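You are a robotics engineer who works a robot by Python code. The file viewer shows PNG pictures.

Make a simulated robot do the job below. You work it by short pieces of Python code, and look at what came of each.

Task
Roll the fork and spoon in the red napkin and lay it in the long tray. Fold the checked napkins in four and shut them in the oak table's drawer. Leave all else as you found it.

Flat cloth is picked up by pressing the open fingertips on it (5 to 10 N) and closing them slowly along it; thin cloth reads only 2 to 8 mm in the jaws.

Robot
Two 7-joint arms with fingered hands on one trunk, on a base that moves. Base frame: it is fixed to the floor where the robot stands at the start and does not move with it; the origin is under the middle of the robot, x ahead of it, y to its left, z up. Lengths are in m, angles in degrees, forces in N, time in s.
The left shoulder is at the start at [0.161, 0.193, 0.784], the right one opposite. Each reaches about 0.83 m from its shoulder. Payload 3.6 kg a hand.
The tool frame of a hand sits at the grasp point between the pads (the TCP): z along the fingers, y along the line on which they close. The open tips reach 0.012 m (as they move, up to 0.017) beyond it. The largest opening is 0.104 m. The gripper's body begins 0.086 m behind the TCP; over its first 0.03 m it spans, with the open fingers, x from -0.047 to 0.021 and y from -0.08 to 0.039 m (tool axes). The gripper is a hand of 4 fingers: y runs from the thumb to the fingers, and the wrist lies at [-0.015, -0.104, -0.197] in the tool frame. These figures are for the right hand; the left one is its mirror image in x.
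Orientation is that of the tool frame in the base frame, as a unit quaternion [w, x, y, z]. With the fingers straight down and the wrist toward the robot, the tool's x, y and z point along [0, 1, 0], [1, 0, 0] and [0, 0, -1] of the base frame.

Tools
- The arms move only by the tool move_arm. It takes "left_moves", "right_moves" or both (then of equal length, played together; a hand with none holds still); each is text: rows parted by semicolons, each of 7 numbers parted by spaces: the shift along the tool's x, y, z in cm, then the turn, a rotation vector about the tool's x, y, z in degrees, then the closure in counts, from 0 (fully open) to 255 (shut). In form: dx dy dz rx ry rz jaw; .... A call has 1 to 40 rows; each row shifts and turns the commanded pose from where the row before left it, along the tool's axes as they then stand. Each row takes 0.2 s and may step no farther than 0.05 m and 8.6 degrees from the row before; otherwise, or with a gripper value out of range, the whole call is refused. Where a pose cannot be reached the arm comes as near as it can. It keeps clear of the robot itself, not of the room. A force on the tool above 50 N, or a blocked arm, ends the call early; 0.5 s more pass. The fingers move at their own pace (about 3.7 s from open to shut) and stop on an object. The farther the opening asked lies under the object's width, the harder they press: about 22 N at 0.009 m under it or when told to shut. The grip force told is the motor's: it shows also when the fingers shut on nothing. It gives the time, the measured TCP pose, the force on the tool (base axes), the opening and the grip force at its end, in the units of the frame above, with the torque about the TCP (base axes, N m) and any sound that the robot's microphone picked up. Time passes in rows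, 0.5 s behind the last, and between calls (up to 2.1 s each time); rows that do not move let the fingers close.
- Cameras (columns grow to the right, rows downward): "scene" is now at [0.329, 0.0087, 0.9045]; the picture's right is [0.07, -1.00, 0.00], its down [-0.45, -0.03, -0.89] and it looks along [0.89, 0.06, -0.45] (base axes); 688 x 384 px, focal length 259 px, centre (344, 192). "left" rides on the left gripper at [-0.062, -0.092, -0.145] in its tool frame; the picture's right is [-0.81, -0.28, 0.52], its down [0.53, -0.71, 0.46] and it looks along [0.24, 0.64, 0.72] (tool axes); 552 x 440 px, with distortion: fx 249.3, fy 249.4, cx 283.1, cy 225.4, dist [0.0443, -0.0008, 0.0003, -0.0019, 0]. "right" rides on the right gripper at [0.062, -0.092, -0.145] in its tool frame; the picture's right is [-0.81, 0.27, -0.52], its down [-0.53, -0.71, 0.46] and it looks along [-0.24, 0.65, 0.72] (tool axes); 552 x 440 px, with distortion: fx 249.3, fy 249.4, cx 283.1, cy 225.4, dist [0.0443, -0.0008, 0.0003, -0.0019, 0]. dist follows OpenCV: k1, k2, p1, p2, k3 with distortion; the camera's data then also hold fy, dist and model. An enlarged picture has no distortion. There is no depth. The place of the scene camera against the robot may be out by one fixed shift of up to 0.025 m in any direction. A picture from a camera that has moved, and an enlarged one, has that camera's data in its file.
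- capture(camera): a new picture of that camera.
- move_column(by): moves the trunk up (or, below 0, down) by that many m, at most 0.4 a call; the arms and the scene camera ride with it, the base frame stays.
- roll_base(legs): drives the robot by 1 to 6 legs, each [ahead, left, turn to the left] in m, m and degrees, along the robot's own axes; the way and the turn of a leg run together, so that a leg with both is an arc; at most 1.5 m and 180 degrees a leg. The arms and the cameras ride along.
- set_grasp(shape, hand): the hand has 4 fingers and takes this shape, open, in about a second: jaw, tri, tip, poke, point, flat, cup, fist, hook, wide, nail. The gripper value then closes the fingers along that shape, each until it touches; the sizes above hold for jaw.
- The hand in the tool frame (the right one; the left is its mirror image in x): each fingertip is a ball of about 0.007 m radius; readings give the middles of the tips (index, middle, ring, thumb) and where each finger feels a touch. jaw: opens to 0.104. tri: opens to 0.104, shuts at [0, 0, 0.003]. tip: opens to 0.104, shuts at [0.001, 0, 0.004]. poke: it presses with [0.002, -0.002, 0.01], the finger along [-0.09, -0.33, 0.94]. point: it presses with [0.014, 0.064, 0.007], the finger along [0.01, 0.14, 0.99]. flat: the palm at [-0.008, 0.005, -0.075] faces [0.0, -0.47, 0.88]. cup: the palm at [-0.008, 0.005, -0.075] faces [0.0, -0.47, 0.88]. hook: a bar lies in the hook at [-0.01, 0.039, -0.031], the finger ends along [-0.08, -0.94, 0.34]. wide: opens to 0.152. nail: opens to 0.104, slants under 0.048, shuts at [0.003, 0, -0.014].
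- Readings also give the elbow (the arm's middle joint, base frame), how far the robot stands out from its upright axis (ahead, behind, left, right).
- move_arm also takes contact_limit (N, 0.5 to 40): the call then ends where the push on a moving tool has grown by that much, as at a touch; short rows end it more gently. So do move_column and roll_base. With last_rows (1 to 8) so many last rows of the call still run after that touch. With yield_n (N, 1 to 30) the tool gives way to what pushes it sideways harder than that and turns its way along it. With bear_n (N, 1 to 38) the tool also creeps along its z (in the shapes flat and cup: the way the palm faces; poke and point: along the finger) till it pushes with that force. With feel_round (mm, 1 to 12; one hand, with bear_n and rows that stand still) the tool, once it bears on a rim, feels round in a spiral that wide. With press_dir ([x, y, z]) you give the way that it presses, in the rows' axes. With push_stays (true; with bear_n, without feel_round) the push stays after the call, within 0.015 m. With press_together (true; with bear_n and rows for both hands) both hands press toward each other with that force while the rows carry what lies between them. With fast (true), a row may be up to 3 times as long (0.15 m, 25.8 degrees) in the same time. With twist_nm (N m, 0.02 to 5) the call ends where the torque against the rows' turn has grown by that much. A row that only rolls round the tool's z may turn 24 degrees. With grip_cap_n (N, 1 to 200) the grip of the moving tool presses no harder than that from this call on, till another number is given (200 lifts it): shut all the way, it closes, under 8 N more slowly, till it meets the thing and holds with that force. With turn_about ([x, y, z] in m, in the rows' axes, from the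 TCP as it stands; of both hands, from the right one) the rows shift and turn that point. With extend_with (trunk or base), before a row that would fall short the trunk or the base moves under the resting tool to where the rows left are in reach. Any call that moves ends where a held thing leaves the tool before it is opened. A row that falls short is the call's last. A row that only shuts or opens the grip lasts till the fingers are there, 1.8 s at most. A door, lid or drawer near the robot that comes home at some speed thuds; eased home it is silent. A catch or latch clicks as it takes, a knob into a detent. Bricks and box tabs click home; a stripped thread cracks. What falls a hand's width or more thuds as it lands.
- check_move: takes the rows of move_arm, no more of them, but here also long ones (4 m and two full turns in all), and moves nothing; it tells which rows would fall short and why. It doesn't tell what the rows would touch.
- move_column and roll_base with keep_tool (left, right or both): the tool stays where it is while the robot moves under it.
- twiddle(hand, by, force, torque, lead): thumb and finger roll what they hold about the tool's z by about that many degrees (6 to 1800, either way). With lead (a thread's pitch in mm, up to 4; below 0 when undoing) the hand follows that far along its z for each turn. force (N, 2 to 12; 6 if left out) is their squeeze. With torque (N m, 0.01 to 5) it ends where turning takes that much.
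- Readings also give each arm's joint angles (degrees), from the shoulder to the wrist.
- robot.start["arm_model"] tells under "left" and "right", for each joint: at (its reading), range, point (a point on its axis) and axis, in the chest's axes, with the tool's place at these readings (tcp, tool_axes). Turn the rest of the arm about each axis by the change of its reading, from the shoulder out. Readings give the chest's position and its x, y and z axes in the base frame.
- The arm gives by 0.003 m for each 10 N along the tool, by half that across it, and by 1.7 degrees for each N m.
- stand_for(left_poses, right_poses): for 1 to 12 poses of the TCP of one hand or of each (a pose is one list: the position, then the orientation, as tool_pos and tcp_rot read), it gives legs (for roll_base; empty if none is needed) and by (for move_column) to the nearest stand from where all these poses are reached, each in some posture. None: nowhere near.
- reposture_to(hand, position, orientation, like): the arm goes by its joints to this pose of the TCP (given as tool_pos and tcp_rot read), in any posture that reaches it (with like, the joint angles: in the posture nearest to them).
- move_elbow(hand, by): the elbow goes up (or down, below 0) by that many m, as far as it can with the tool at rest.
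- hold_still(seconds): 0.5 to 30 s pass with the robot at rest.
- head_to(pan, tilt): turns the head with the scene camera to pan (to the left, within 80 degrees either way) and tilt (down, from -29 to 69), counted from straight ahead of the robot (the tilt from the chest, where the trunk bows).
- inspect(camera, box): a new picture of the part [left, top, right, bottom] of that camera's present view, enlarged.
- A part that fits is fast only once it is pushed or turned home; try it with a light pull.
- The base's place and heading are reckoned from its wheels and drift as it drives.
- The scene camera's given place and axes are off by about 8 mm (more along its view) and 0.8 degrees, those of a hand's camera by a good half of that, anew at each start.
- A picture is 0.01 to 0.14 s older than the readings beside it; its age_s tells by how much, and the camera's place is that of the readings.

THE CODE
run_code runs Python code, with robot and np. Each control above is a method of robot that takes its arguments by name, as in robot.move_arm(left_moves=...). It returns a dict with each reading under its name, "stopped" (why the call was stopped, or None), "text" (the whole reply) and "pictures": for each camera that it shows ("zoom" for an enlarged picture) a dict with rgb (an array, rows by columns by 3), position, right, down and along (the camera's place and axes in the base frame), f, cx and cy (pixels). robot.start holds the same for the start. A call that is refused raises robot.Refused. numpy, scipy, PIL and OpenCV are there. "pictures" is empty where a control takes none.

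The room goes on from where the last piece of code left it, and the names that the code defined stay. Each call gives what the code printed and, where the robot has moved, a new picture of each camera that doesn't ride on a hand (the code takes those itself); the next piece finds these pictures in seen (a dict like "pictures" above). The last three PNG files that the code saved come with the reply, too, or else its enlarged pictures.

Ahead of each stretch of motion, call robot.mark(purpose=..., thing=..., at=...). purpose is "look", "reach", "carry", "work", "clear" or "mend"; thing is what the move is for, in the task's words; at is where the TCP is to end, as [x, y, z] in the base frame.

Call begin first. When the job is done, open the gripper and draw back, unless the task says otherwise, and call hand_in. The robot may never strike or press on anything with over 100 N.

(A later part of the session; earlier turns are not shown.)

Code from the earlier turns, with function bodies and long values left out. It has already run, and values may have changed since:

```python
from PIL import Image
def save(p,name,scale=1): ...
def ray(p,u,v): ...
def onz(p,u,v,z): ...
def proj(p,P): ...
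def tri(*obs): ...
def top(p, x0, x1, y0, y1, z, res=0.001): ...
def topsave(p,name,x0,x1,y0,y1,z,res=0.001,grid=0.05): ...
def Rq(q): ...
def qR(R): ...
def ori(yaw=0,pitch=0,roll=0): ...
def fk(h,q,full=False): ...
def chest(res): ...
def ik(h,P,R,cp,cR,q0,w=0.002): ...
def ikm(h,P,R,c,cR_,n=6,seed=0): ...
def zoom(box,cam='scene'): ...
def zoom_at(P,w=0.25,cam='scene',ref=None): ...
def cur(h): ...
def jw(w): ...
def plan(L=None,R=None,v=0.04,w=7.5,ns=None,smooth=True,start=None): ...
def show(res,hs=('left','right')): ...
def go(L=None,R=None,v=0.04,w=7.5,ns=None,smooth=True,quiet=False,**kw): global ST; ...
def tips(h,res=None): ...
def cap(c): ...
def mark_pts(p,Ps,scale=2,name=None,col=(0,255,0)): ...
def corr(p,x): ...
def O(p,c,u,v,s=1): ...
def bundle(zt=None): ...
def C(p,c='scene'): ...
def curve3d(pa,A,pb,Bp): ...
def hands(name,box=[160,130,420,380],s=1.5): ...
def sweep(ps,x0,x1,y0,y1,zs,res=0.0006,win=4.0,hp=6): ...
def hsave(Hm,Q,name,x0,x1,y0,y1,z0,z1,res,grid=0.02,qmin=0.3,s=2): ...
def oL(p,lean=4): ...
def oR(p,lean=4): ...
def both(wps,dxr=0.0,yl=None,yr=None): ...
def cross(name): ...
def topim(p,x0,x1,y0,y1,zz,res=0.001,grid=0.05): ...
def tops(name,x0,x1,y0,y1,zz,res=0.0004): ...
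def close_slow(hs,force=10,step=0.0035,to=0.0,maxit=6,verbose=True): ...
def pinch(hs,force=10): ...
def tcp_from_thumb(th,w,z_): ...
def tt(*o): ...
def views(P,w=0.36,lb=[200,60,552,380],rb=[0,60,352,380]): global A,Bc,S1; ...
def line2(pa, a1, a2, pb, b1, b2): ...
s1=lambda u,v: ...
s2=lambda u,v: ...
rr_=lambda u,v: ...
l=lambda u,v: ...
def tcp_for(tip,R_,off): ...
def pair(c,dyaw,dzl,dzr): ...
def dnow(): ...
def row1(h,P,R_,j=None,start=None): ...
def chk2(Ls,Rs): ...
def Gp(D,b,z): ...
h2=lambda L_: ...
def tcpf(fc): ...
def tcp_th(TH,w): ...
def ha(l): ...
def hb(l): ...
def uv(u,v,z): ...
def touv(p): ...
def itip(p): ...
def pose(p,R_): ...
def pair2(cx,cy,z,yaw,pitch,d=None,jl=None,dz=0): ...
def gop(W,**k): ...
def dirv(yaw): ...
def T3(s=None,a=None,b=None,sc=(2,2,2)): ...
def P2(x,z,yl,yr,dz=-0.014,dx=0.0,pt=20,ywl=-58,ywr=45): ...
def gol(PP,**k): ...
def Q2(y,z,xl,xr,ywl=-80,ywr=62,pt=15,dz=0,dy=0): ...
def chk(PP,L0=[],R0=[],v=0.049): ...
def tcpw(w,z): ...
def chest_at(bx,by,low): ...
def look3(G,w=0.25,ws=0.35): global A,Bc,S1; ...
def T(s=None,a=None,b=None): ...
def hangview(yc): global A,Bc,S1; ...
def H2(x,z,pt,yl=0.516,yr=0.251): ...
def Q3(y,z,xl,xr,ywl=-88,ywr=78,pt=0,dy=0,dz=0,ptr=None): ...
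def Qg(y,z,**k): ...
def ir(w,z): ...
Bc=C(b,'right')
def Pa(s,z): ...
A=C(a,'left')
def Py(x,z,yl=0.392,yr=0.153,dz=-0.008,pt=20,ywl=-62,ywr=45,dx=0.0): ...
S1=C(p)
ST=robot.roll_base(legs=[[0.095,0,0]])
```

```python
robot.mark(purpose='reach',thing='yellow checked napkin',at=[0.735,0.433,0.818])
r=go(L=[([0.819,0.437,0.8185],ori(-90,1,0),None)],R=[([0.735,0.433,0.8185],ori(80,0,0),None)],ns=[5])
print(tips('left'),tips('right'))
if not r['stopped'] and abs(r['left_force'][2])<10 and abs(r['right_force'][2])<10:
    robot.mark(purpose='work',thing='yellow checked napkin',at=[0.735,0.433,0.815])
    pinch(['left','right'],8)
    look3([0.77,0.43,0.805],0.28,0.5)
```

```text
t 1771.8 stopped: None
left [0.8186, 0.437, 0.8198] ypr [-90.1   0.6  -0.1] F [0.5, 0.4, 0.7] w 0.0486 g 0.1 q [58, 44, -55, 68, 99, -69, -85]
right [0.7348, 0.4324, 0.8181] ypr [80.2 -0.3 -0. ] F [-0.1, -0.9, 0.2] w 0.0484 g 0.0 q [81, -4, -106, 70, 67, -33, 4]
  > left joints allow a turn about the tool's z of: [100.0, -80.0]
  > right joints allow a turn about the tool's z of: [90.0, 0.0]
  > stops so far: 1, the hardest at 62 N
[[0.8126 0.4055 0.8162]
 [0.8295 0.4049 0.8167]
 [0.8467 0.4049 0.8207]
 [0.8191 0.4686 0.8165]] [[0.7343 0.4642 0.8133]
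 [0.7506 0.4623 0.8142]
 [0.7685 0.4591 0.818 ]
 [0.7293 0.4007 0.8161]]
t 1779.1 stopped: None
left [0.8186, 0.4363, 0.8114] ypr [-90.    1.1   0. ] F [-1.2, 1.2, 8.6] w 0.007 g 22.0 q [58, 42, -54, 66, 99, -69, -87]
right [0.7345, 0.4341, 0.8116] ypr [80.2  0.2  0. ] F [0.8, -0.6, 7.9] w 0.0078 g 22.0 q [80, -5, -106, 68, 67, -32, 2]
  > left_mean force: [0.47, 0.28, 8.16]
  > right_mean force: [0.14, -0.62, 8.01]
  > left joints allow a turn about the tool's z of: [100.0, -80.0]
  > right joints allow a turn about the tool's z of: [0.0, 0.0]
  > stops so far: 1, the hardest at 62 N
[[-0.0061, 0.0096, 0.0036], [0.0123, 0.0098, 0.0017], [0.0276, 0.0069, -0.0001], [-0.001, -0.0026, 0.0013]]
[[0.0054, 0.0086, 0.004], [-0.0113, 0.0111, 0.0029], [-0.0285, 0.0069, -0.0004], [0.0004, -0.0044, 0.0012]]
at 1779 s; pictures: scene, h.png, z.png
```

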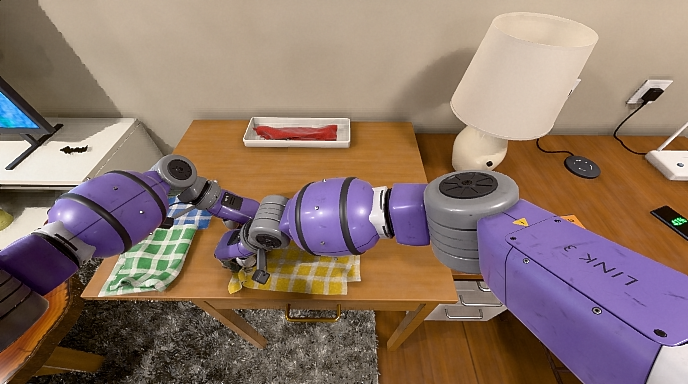

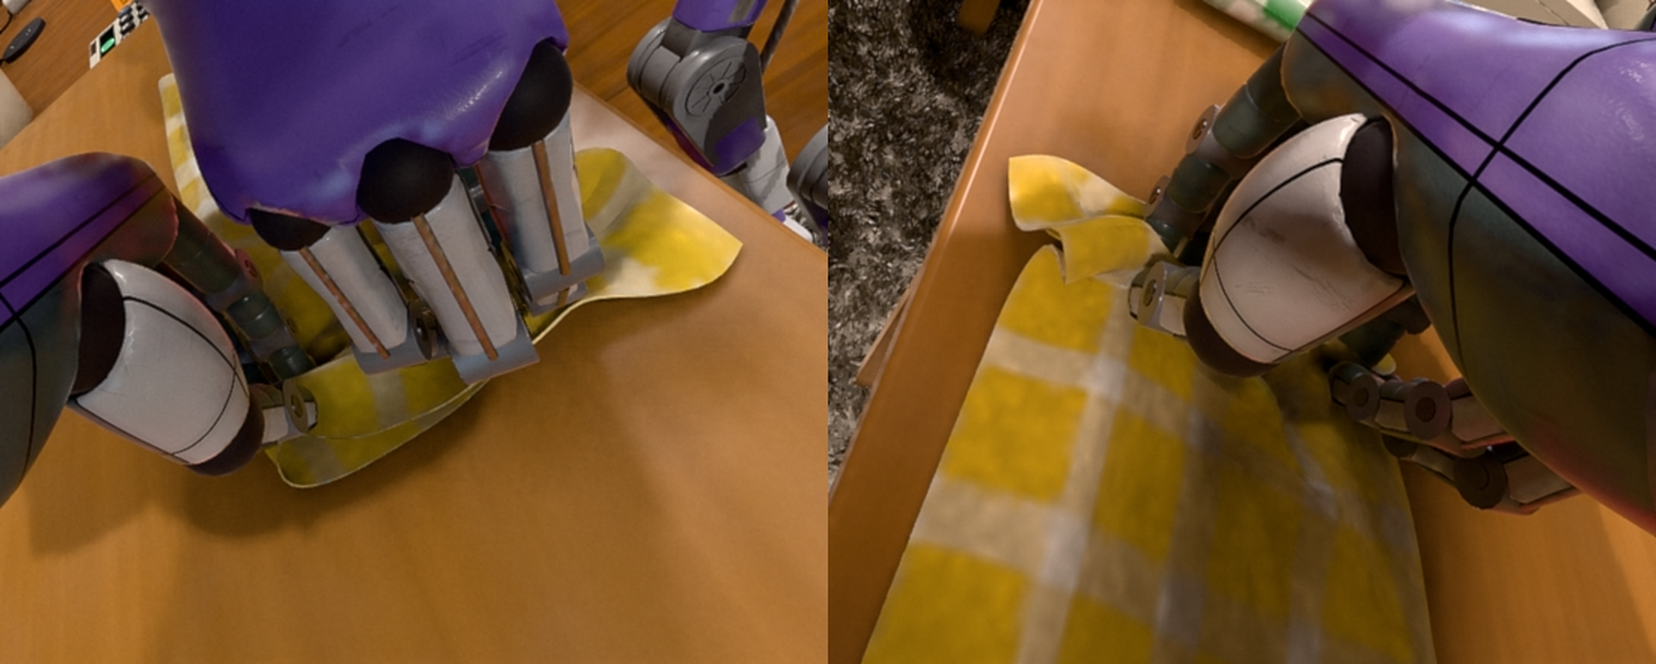

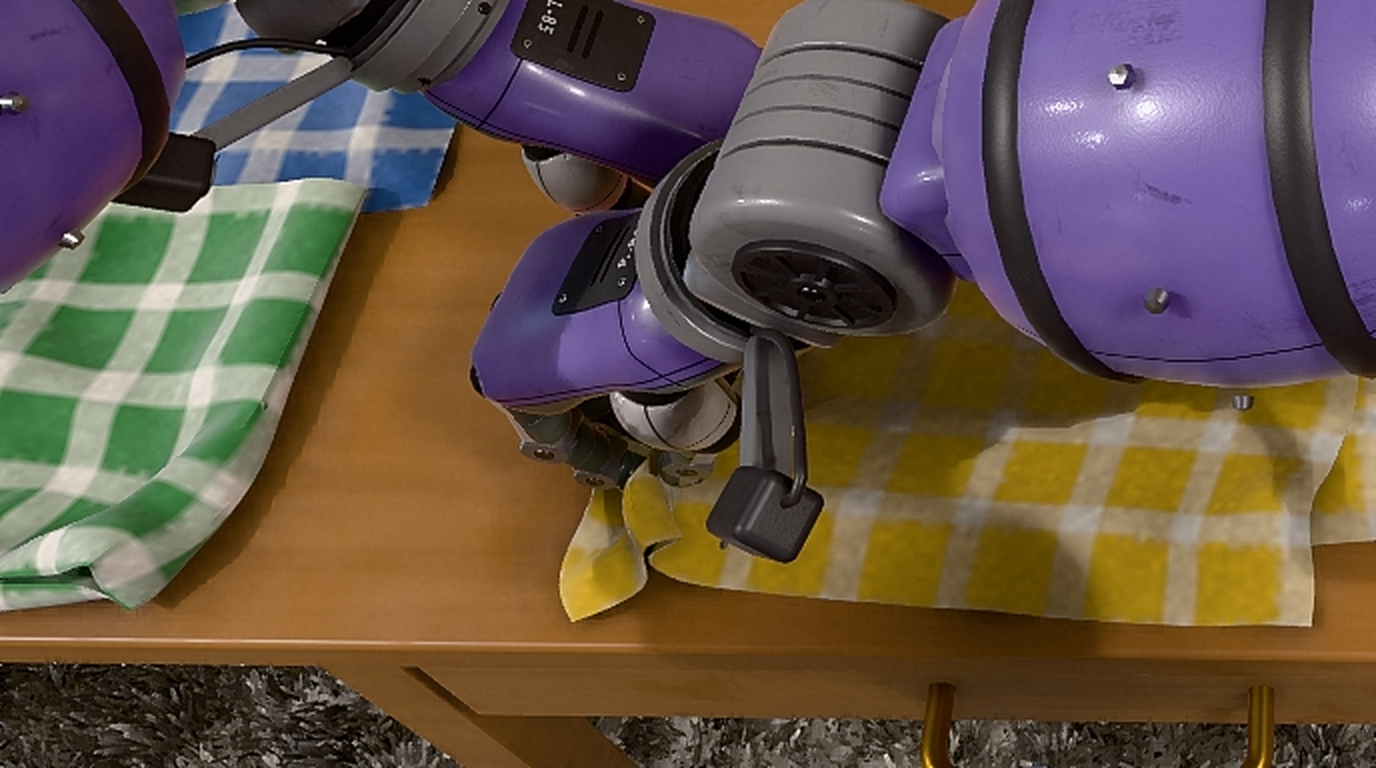

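```python
robot.mark(purpose='work',thing='yellow checked napkin',at=[0.737,0.437,0.90])
r=go(L=[([0.8186,0.4363,0.8235],ori(-90,1,0),None)],R=[([0.7348,0.434,0.8235],ori(80,0,0),None)],ns=[5],grip_cap_n=20)
print(ST['left_fingertips'],ST['right_fingertips'])
if not r['stopped'] and r['left_gripper_width']>0.0025 and r['right_gripper_width']>0.0025:
    r=gol([Q3(0.436,0.88,0.8186,0.7362,-88,78,4,dy=0.002)],ns=[6])
    print(ST['left_fingertips'],ST['right_fingertips'])
look3([0.77,0.42,0.83],0.3,0.5)
```

```text
t 1781.1 stopped: None
left [0.8189, 0.4368, 0.8197] ypr [-90.    0.8   0. ] F [0.4, 0.6, 0.3] w 0.0052 g 19.6 q [58, 44, -54, 68, 98, -69, -85]
right [0.7353, 0.4329, 0.8196] ypr [80.2 -0.3 -0. ] F [0.0, -1.1, 0.0] w 0.0055 g 20.4 q [75, -3, -97, 70, 62, -39, -1]
  > left joints allow a turn about the tool's z of: [100.0, -80.0]
  > right joints allow a turn about the tool's z of: [90.0, -50.0]
  > stops so far: 1, the hardest at 62 N
[[-0.0059, 0.0108, 0.0025], [0.0113, 0.0084, 0.0031], [0.0274, 0.0057, 0.0], [-0.0011, -0.0021, 0.0018]] [[0.0049, 0.0091, 0.0036], [-0.0114, 0.0096, 0.0036], [-0.0281, 0.0061, 0.0017], [0.0004, -0.0044, 0.0012]]
t 1782.9 stopped: None
left [0.8185, 0.4381, 0.8794] ypr [-88.1   3.9   0.2] F [0.4, 0.6, 0.4] w 0.005 g 20.2 q [59, 49, -51, 77, 102, -72, -79]
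right [0.737, 0.4356, 0.8799] ypr [77.9  3.9  0.1] F [0.1, -1.1, -0.1] w 0.0053 g 20.6 q [76, 2, -89, 82, 55, -45, 6]
  > left joints allow a turn about the tool's z of: [110.0, -80.0]
  > right joints allow a turn about the tool's z of: [90.0, -60.0]
  > stops so far: 1, the hardest at 62 N
[[-0.0059, 0.0108, 0.0025], [0.0113, 0.0084, 0.0031], [0.0274, 0.0057, 0.0], [-0.0011, -0.0021, 0.0018]] [[0.0049, 0.0091, 0.0036], [-0.0114, 0.0096, 0.0036], [-0.0281, 0.0061, 0.0017], [0.0004, -0.0044, 0.0012]]
at 1783 s; pictures: scene, h.png, z.png
```

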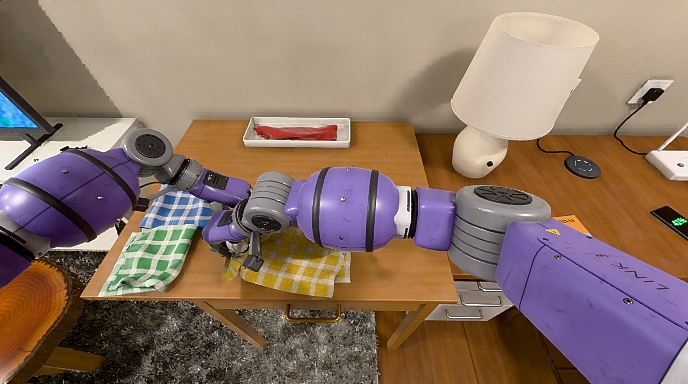

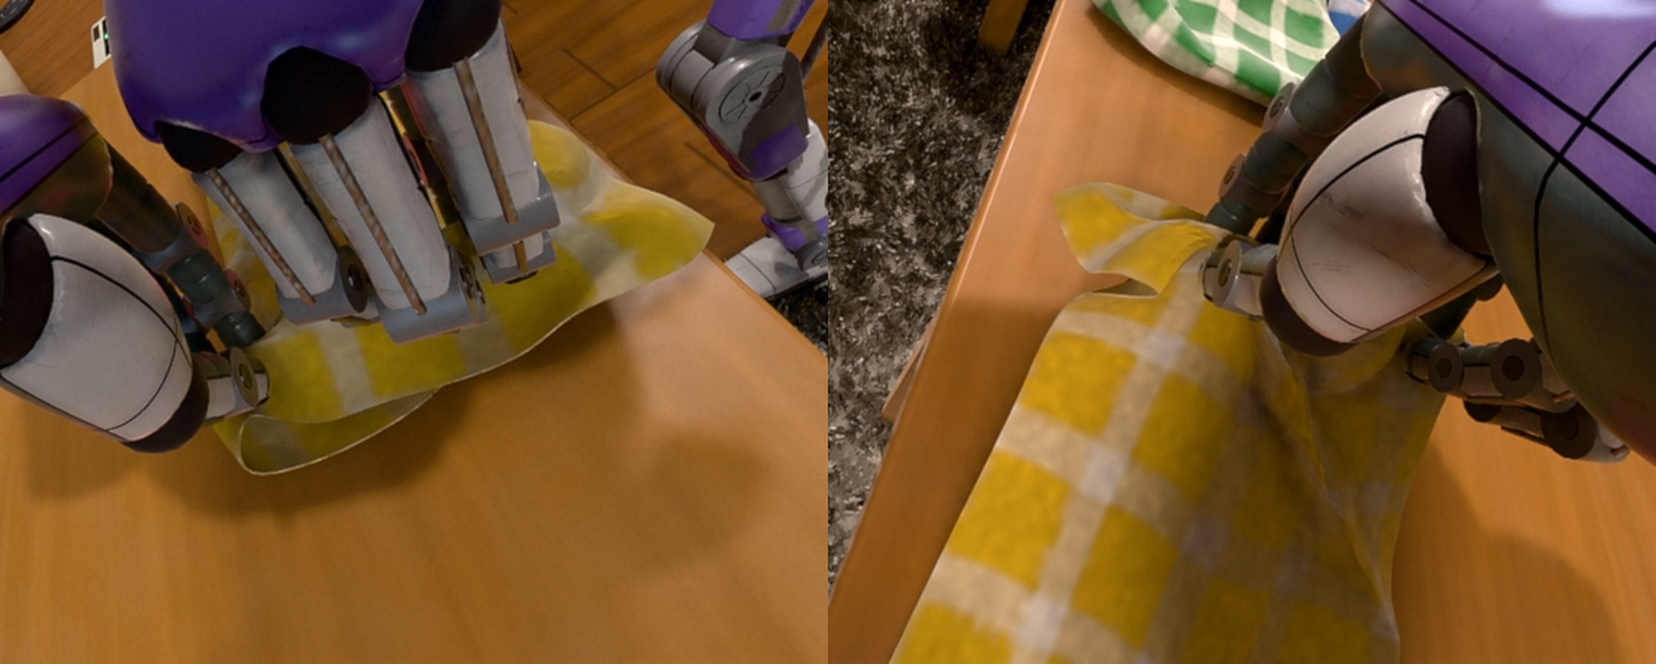

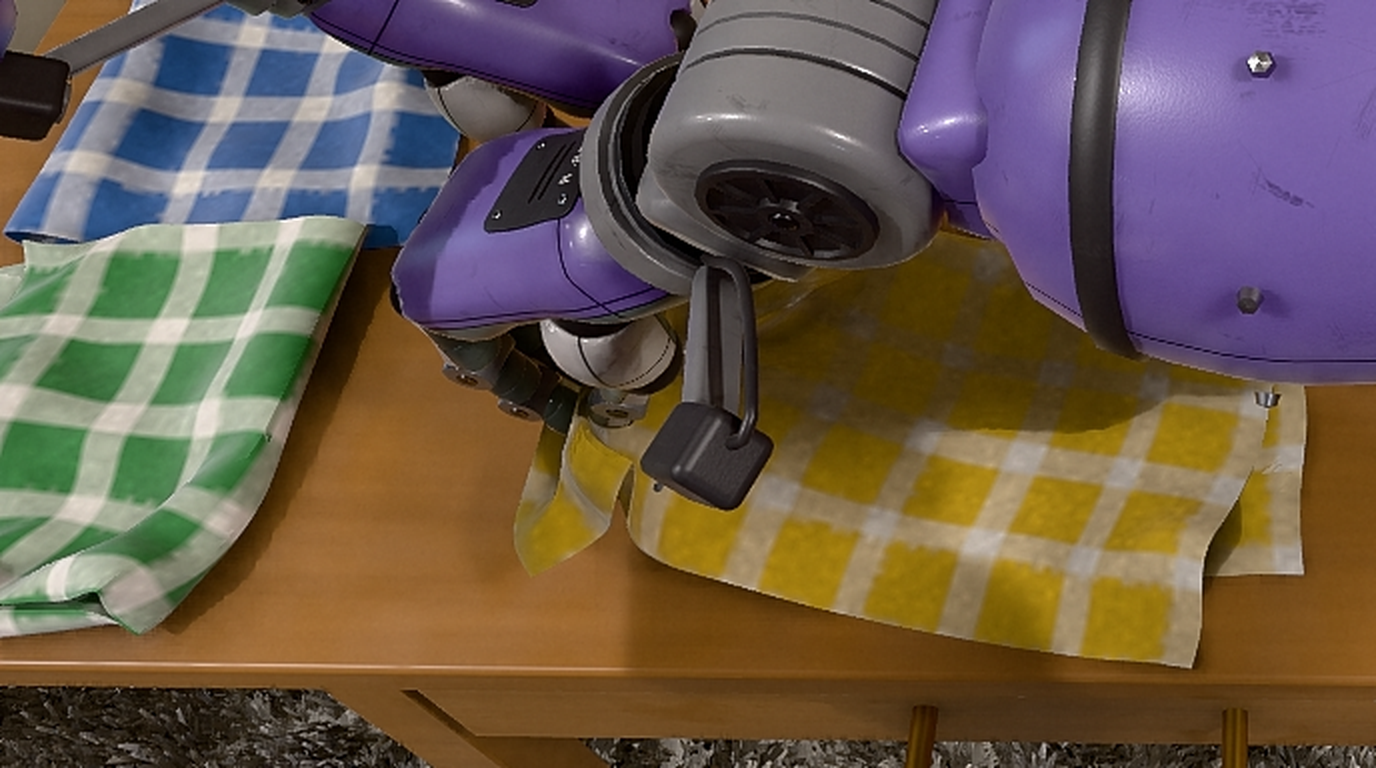

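```python
print([np.round(onz(S1,u/2,v/2,0.802),3) for u,v in [(1303,575),(1193,667),(1303,385)]])
a=zoom_at([0.76,0.45,0.85],0.16,'left'); b=zoom_at([0.72,0.43,0.85],0.14,'right'); p=zoom_at([0.72,0.43,0.85],0.16)
save(a,'a.png',2); save(b,'b.png',2); save(p,'z.png',1.5)
```

```text
[array([0.711, 0.2  , 0.802]), array([0.679, 0.239, 0.802]), array([0.785, 0.2  , 0.802])]
at 1783 s; pictures: a.png, b.png, z.png
```

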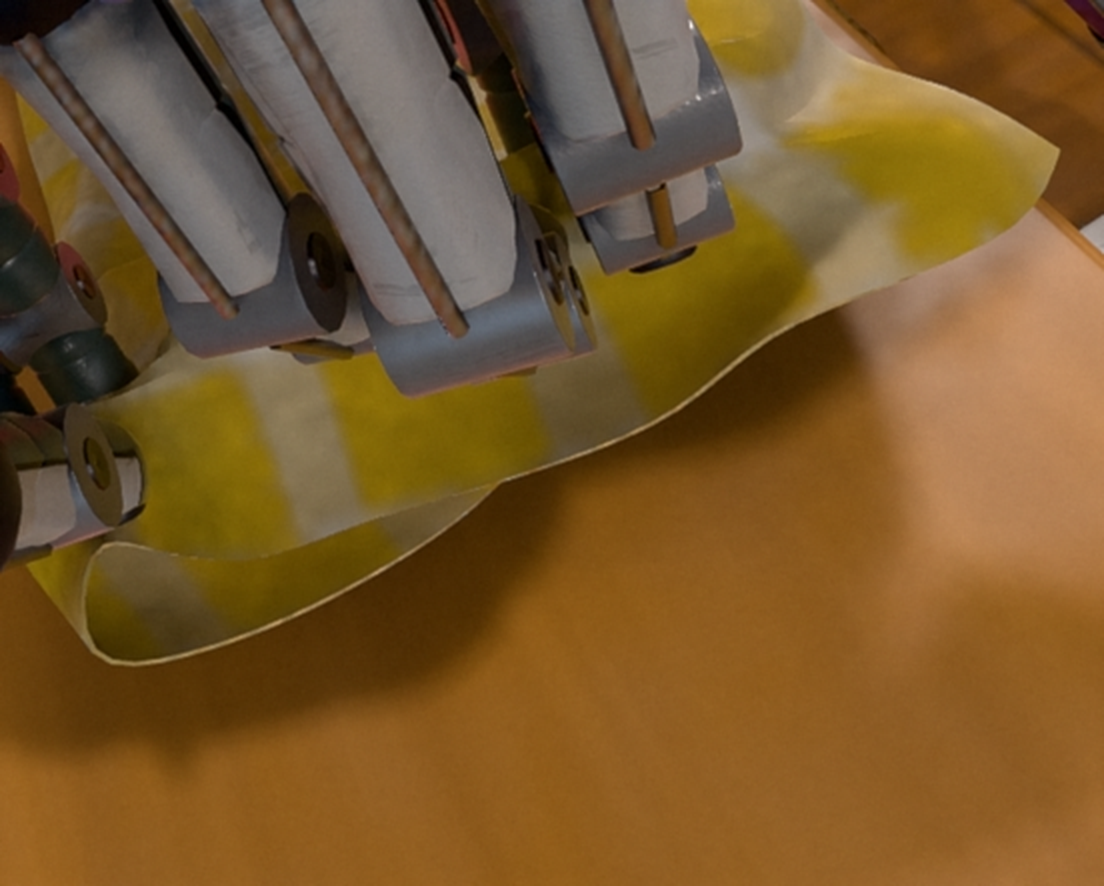

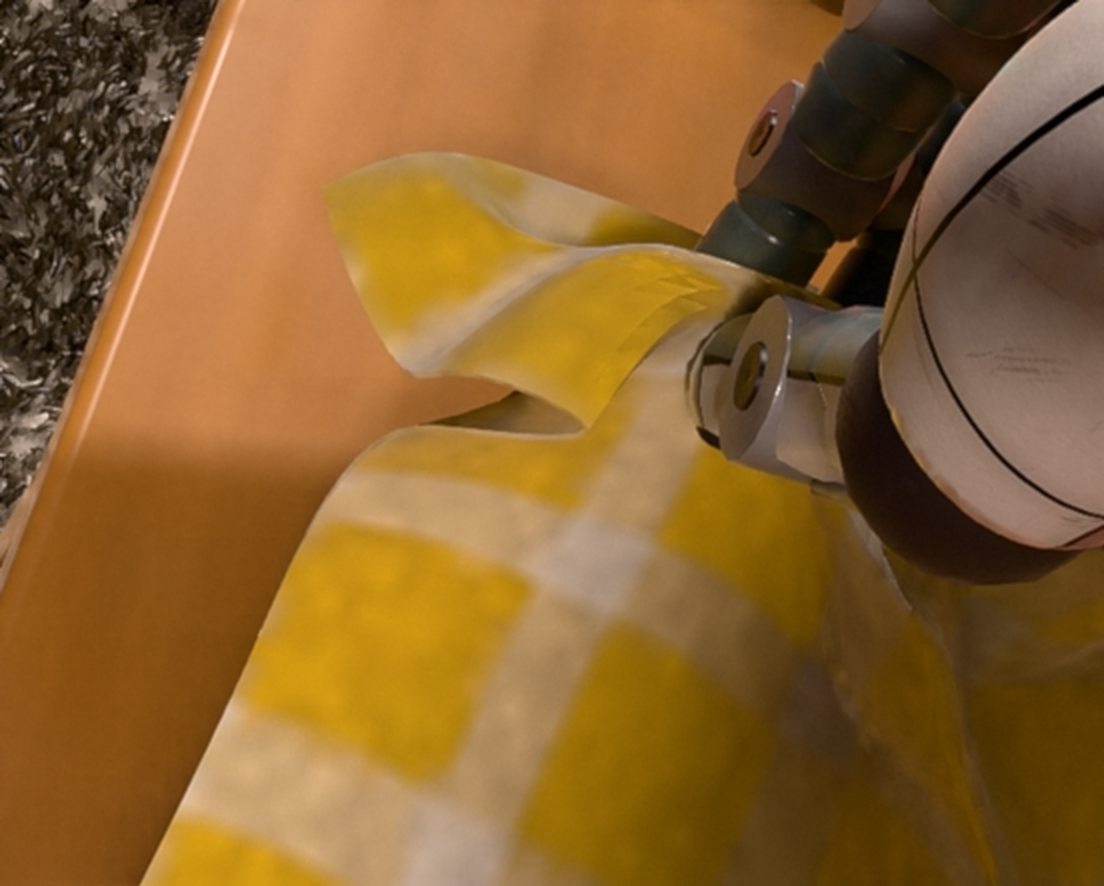

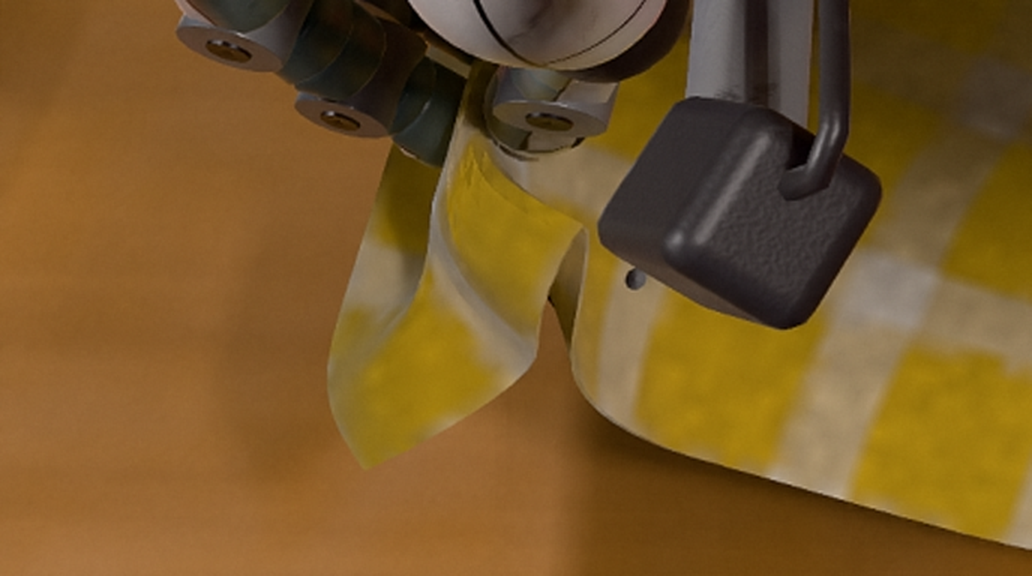

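```python
A,Bc,S1=C(a,'left'),C(b,'right'),C(p)
def plane_ray(c1,p1,p2,c2,q):
    o1,d1=ray(c1,*p1); _,d2=ray(c1,*p2); n=np.cross(d1,d2); o2,e=ray(c2,*q)
    t=np.dot(o1-o2,n)/np.dot(e,n); return o2+t*e, np.degrees(np.arcsin(abs(np.dot(e,n))/np.linalg.norm(e)/np.linalg.norm(n)))
try:
    for q in [(420/2,428/2),(520/2,392/2)]:
        print(plane_ray(S1,(572/1.5,365/1.5),(548/1.5,295/1.5),Bc,q))
except Exception as e: print(e)
for z in [0.803,0.82,0.84,0.86]:
    print(z,np.round(onz(A,495/2,487/2,z),3),np.round(onz(A,120/2,660/2,z),3),np.round(onz(Bc,520/2,392/2,z),3),np.round(onz(S1,548/1.5,295/1.5,z),3))
```

```text
(array([0.7045, 0.424 , 0.8597]), np.float64(5.3671409598670445))
(array([0.7119, 0.4268, 0.8691]), np.float64(5.518735469080632))
0.803 [0.776 0.433 0.803] [0.858 0.429 0.803] [0.735 0.461 0.803] [0.738 0.454 0.803]
0.82 [0.774 0.441 0.82 ] [0.85  0.438 0.82 ] [0.729 0.452 0.82 ] [0.731 0.447 0.82 ]
0.84 [0.772 0.452 0.84 ] [0.84  0.448 0.84 ] [0.722 0.442 0.84 ] [0.722 0.438 0.84 ]
0.86 [0.769 0.462 0.86 ] [0.829 0.459 0.86 ] [0.715 0.432 0.86 ] [0.714 0.43  0.86 ]
at 1783 s; pictures: none, as the robot has not moved
```

```python
r=gol([Q3(0.44,0.97,0.8186,0.7366,-86,75,8,dy=0.002)],ns=[8])
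print(ST['left_fingertips'],ST['right_fingertips'])
look3([0.77,0.42,0.89],0.36,0.5)
```

```text
t 1785.1 stopped: None
left [0.819, 0.4416, 0.97] ypr [-85.7   7.7  -0.1] F [0.5, 0.6, 0.4] w 0.005 g 20.3 q [63, 55, -45, 85, 107, -76, -70]
right [0.7355, 0.4402, 0.9696] ypr [75.1  7.5 -0.2] F [0.2, -1.1, -0.1] w 0.0053 g 20.1 q [81, 4, -84, 94, 53, -52, 16]
  > left joints allow a turn about the tool's z of: [120.0, -90.0]
  > right joints allow a turn about the tool's z of: [100.0, -80.0]
  > stops so far: 1, the hardest at 62 N
[[-0.0059, 0.0108, 0.0025], [0.0113, 0.0084, 0.0031], [0.0274, 0.0057, 0.0], [-0.0011, -0.0021, 0.0018]] [[0.0049, 0.0091, 0.0036], [-0.0114, 0.0096, 0.0036], [-0.0281, 0.0061, 0.0017], [0.0004, -0.0044, 0.0012]]
at 1785 s; pictures: scene, h.png, z.png
```

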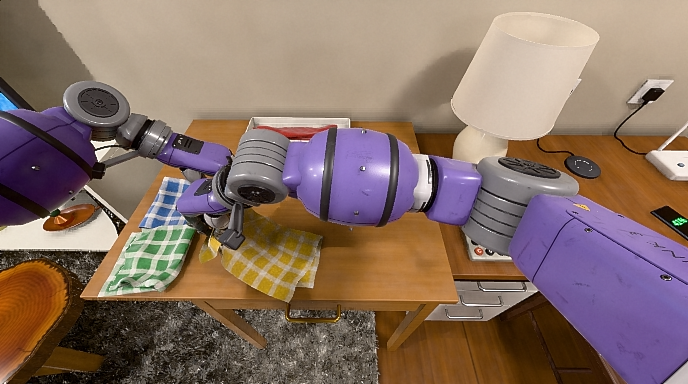

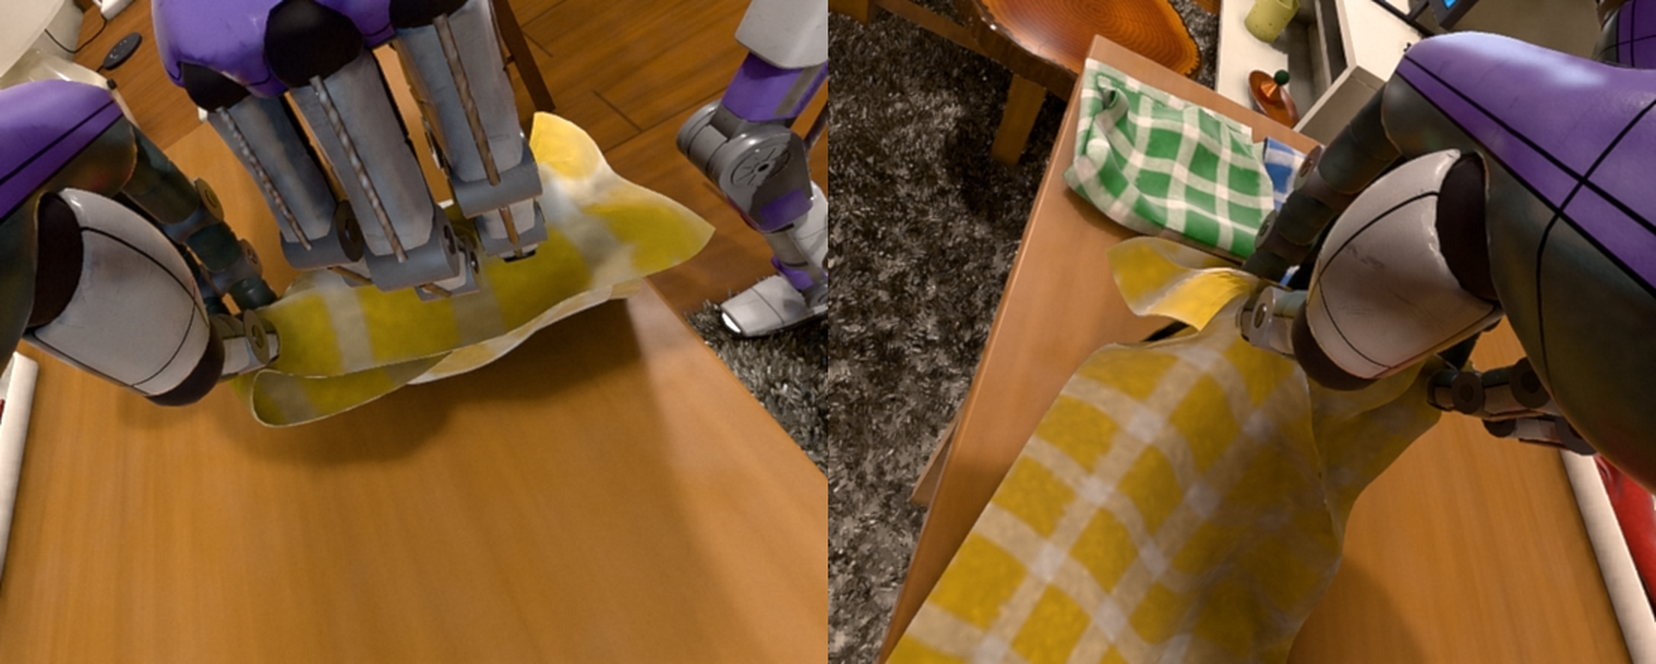

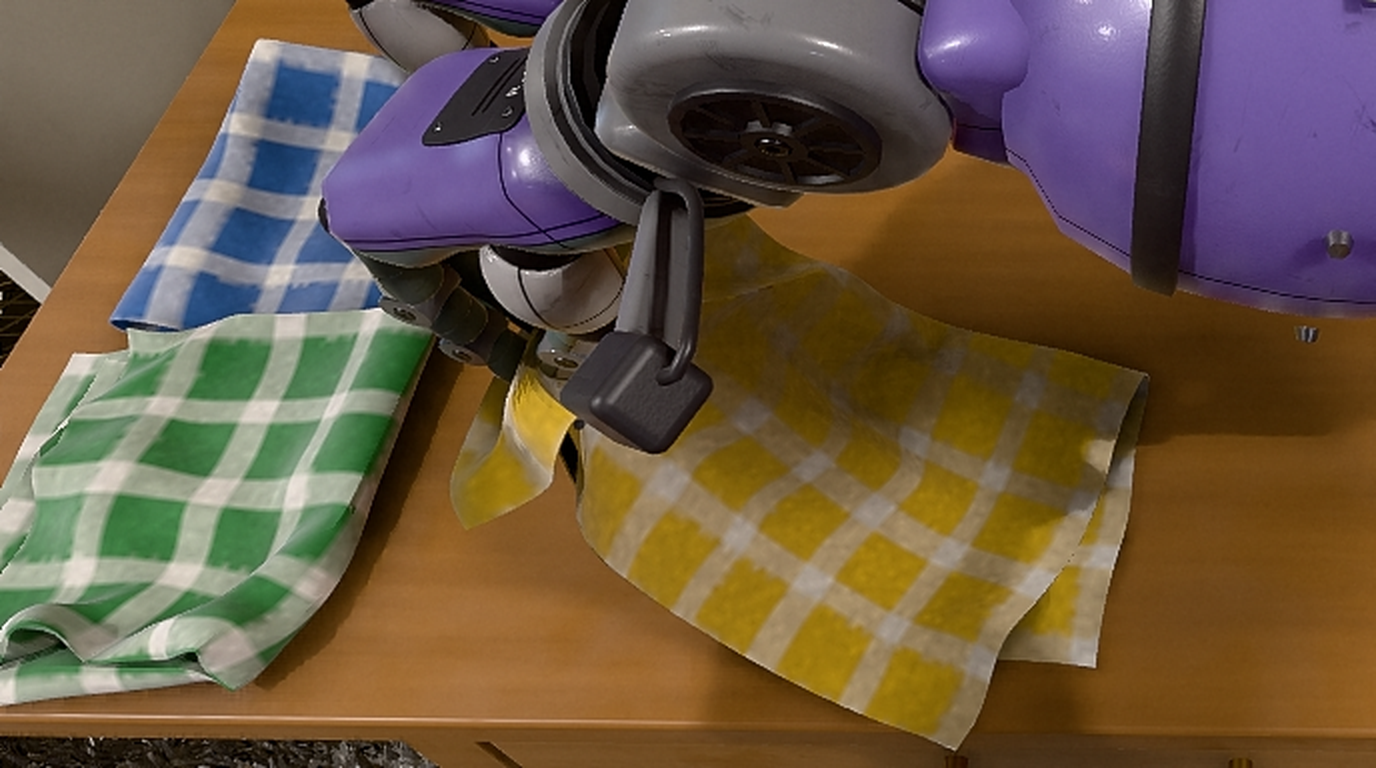

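```python
a=zoom_at([0.76,0.44,0.92],0.2,'left'); b=zoom_at([0.72,0.43,0.93],0.14,'right'); p=zoom_at([0.72,0.43,0.92],0.2)
save(a,'a.png',2); save(b,'b.png',2); save(p,'z.png',1.5)
```

```text
at 1785 s; pictures: a.png, b.png, z.png
```

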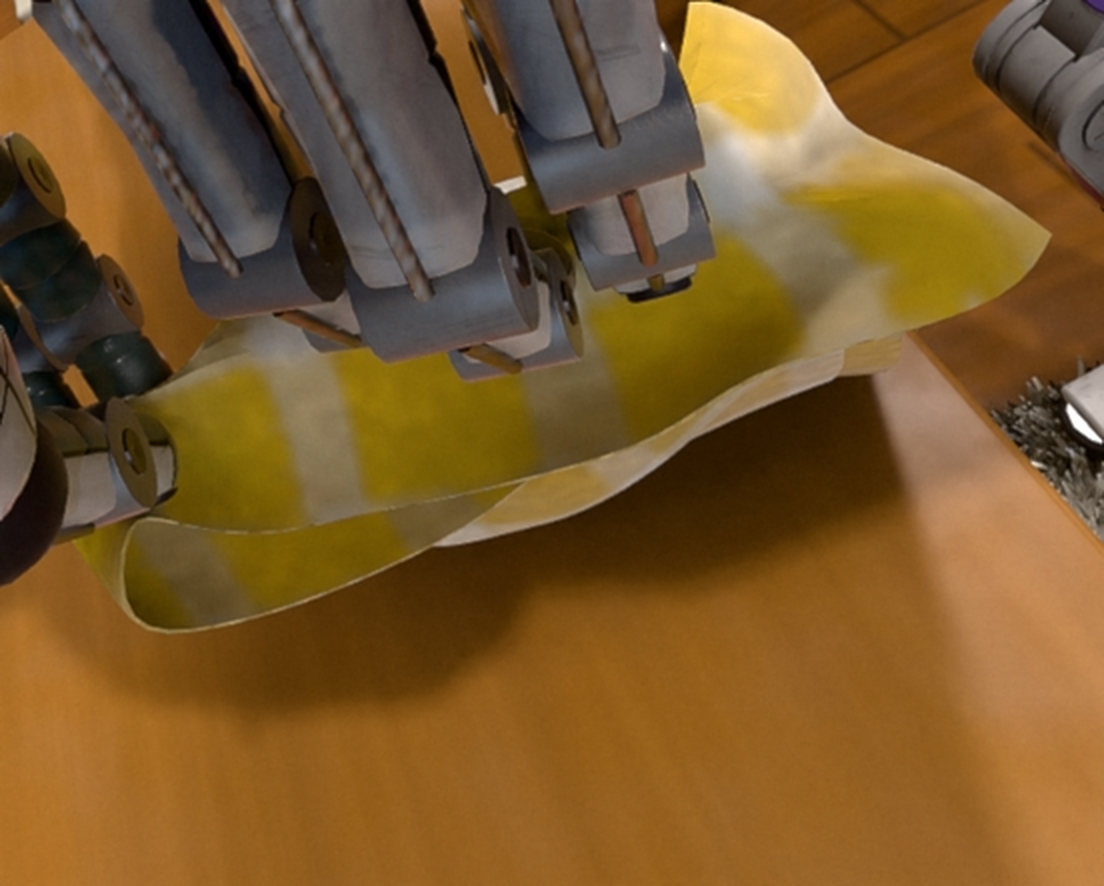

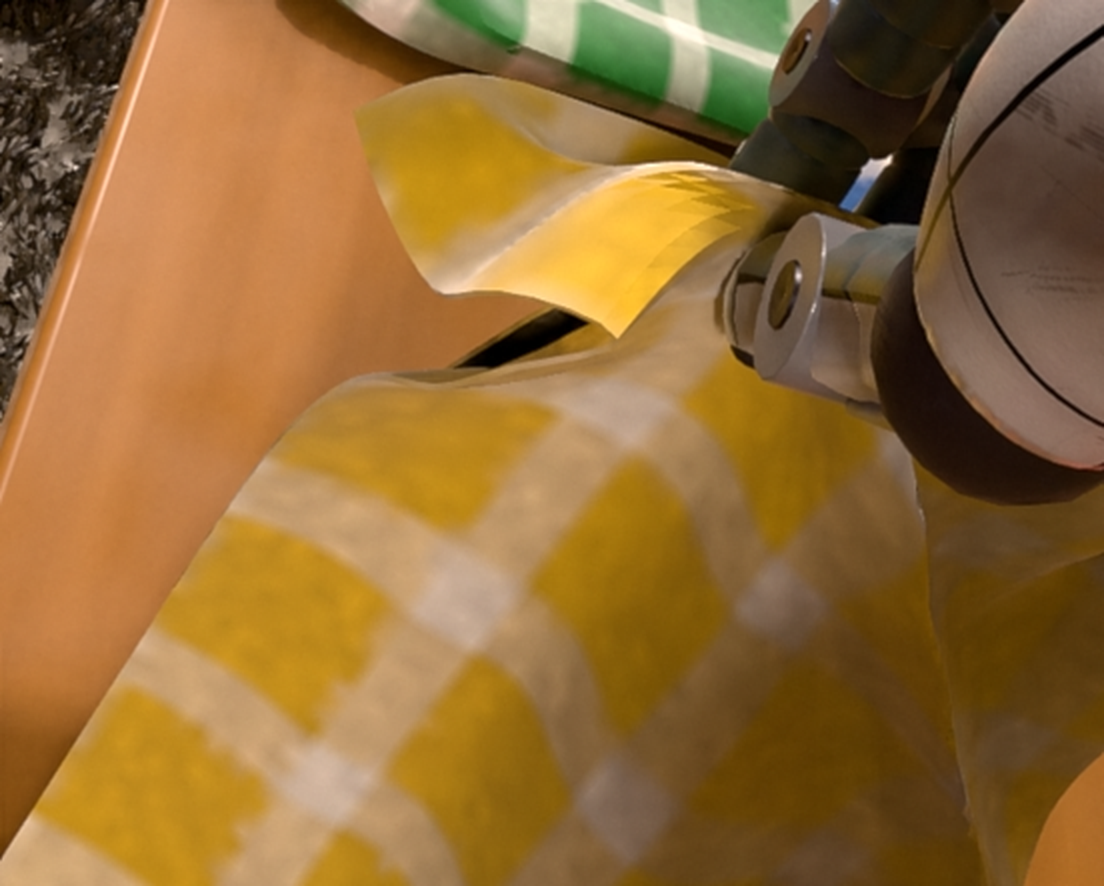

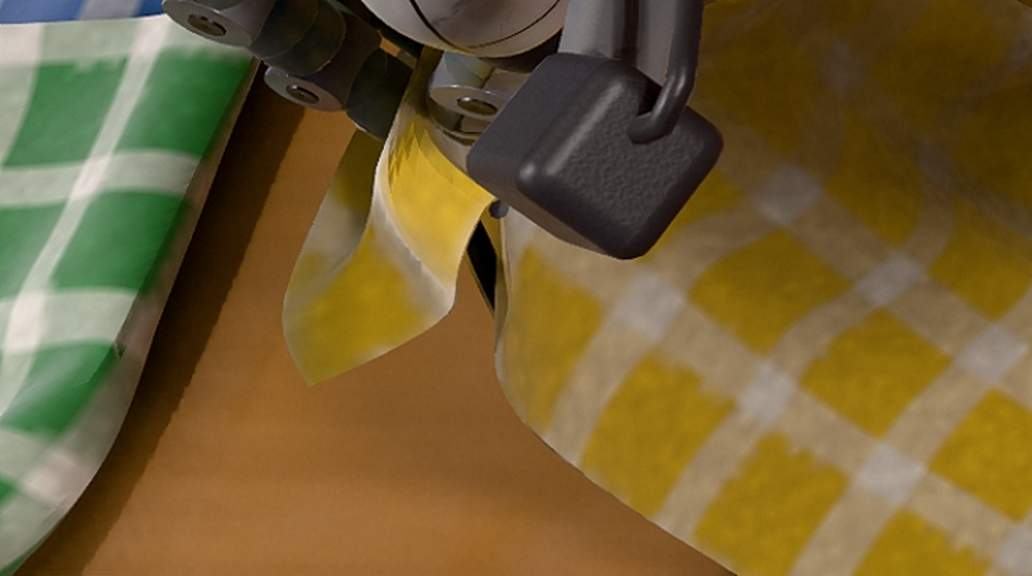

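```python
A,Bc,S1=C(a,'left'),C(b,'right'),C(p)
for z in [0.803,0.85,0.9,0.94]:
    print(z,[np.round(onz(A,u/2,v/2,z),3).tolist() for u,v in [(435,545),(600,500),(690,435),(840,378),(897,368),(525,480)]])
print(A['position'])
```

```text
0.803 [[0.812, 0.388, 0.803], [0.765, 0.397, 0.803], [0.736, 0.39, 0.803], [0.697, 0.393, 0.803], [0.686, 0.397, 0.803], [0.781, 0.382, 0.803]]
0.85 [[0.802, 0.414, 0.85], [0.762, 0.421, 0.85], [0.738, 0.416, 0.85], [0.706, 0.418, 0.85], [0.695, 0.421, 0.85], [0.776, 0.409, 0.85]]
0.9 [[0.791, 0.442, 0.9], [0.759, 0.447, 0.9], [0.74, 0.443, 0.9], [0.714, 0.445, 0.9], [0.706, 0.448, 0.9], [0.77, 0.437, 0.9]]
0.94 [[0.783, 0.464, 0.94], [0.757, 0.468, 0.94], [0.742, 0.465, 0.94], [0.721, 0.466, 0.94], [0.715, 0.469, 0.94], [0.766, 0.46, 0.94]]
[0.7482 0.5514 1.0979]
at 1785 s; pictures: none, as the robot has not moved
```

```python
r=gol([Q3(0.45,1.11,0.8186,0.7366,-84,72,12,dy=0.002)],ns=[10])
print(ST['left_fingertips'],ST['right_fingertips'])
p=zoom_at([0.77,0.44,0.95],0.55); save(p,'z.png',2); S1=C(p)
a=cap('left'); b=cap('right'); A,Bc=C(a,'left'),C(b,'right')
im=Image.fromarray(np.hstack([a['rgb'],b['rgb']]).astype('uint8')); im.resize((int(im.width*1.5),int(im.height*1.5)),Image.LANCZOS).save('h.png')
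```

```text
t 1787.6 stopped: None
left [0.8185, 0.4526, 1.1104] ypr [-84.3  12.2  -0.1] F [0.5, 0.8, 0.1] w 0.005 g 20.1 q [74, 58, -40, 88, 116, -86, -59]
right [0.7359, 0.4488, 1.11] ypr [71.9 12.4 -0.2] F [-0.2, -0.9, 0.2] w 0.0053 g 19.4 q [92, 3, -73, 101, 58, -62, 25]
  > left joints allow a turn about the tool's z of: [120.0, -230.0]
  > right joints allow a turn about the tool's z of: [100.0, -100.0]
  > stops so far: 1, the hardest at 62 N
[[-0.0059, 0.0108, 0.0025], [0.0113, 0.0084, 0.0031], [0.0274, 0.0057, 0.0], [-0.0011, -0.0021, 0.0018]] [[0.005, 0.0103, 0.0045], [-0.0114, 0.0096, 0.0036], [-0.0281, 0.0061, 0.0017], [0.0004, -0.0044, 0.0012]]
at 1789 s; pictures: scene, z.png, h.png
```

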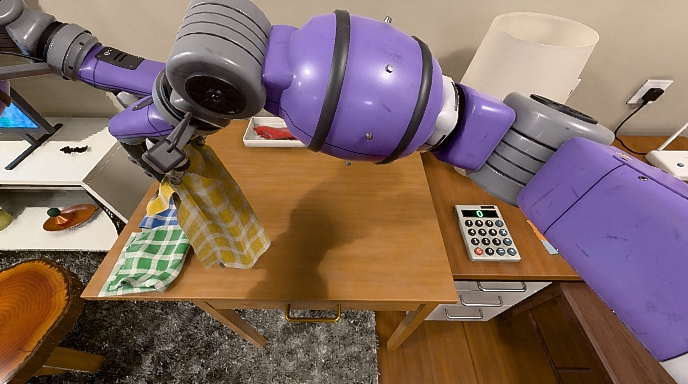

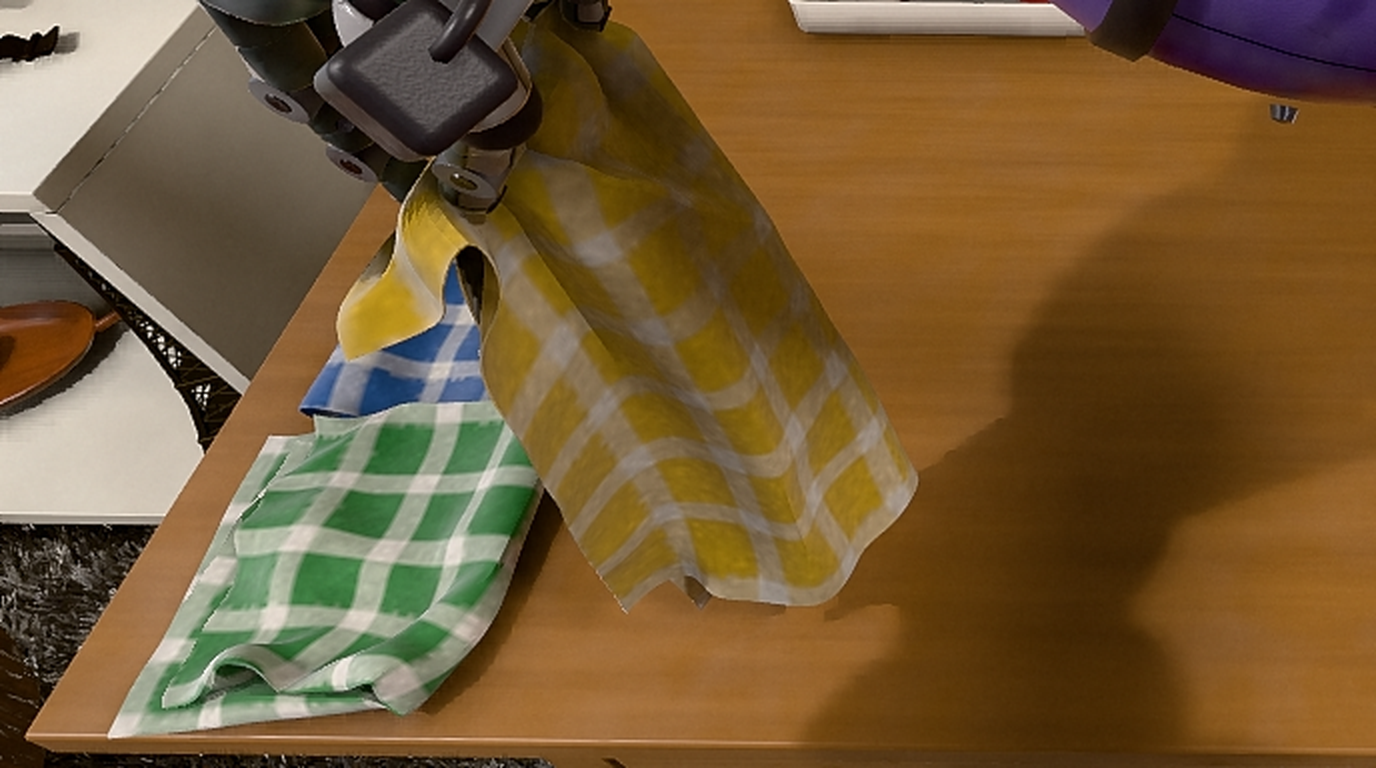

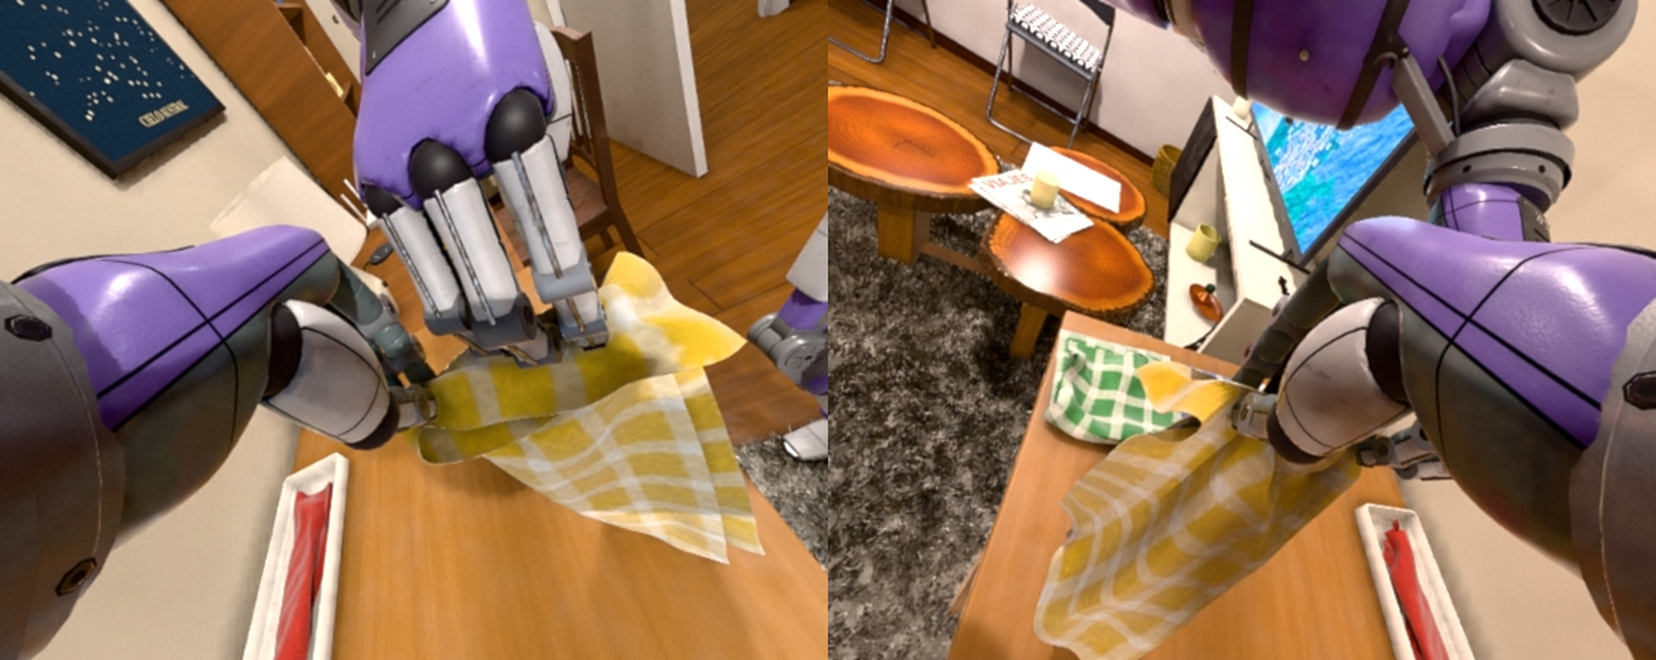

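```python
print('top near corner',T((627,612),(763,553),(1063,505)))
print('top near corner sa',T((627,612),(763,553)))
for z in [0.803,0.82,0.835]:
    print(z,'lower corner',np.round(onz(A,725/1.5,562/1.5,z),3),'top',np.round(onz(A,763/1.5,553/1.5,z),3),[np.round(onz(S1,u/2,v/2,z),3).tolist() for u,v in [(627,612),(700,605),(820,603),(917,480)]])
p=zoom_at([0.77,0.45,0.84],0.26); save(p,'z.png',2); S2=C(p)
b=zoom_at([0.77,0.45,0.85],0.3,'right'); save(b,'b.png',2); B2=C(b,'right')
a=zoom_at([0.77,0.47,0.85],0.3,'left'); save(a,'a.png',2); A2=C(a,'left')
```

```text
top near corner ([0.7095, 0.4853, 0.8709], [0.0019, 0.0009, 0.0021])
top near corner sa ([0.7088, 0.4846, 0.8697], [0.0009, 0.0009])
0.803 lower corner [0.73  0.468 0.803] top [0.703 0.468 0.803] [[0.736, 0.521, 0.803], [0.74, 0.487, 0.803], [0.741, 0.429, 0.803], [0.808, 0.395, 0.803]]
0.82 lower corner [0.731 0.472 0.82 ] top [0.705 0.472 0.82 ] [[0.729, 0.512, 0.82], [0.732, 0.479, 0.82], [0.734, 0.423, 0.82], [0.799, 0.39, 0.82]]
0.835 lower corner [0.731 0.476 0.835] top [0.706 0.476 0.835] [[0.722, 0.504, 0.835], [0.726, 0.472, 0.835], [0.728, 0.417, 0.835], [0.791, 0.385, 0.835]]
at 1789 s; pictures: z.png, b.png, a.png
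```

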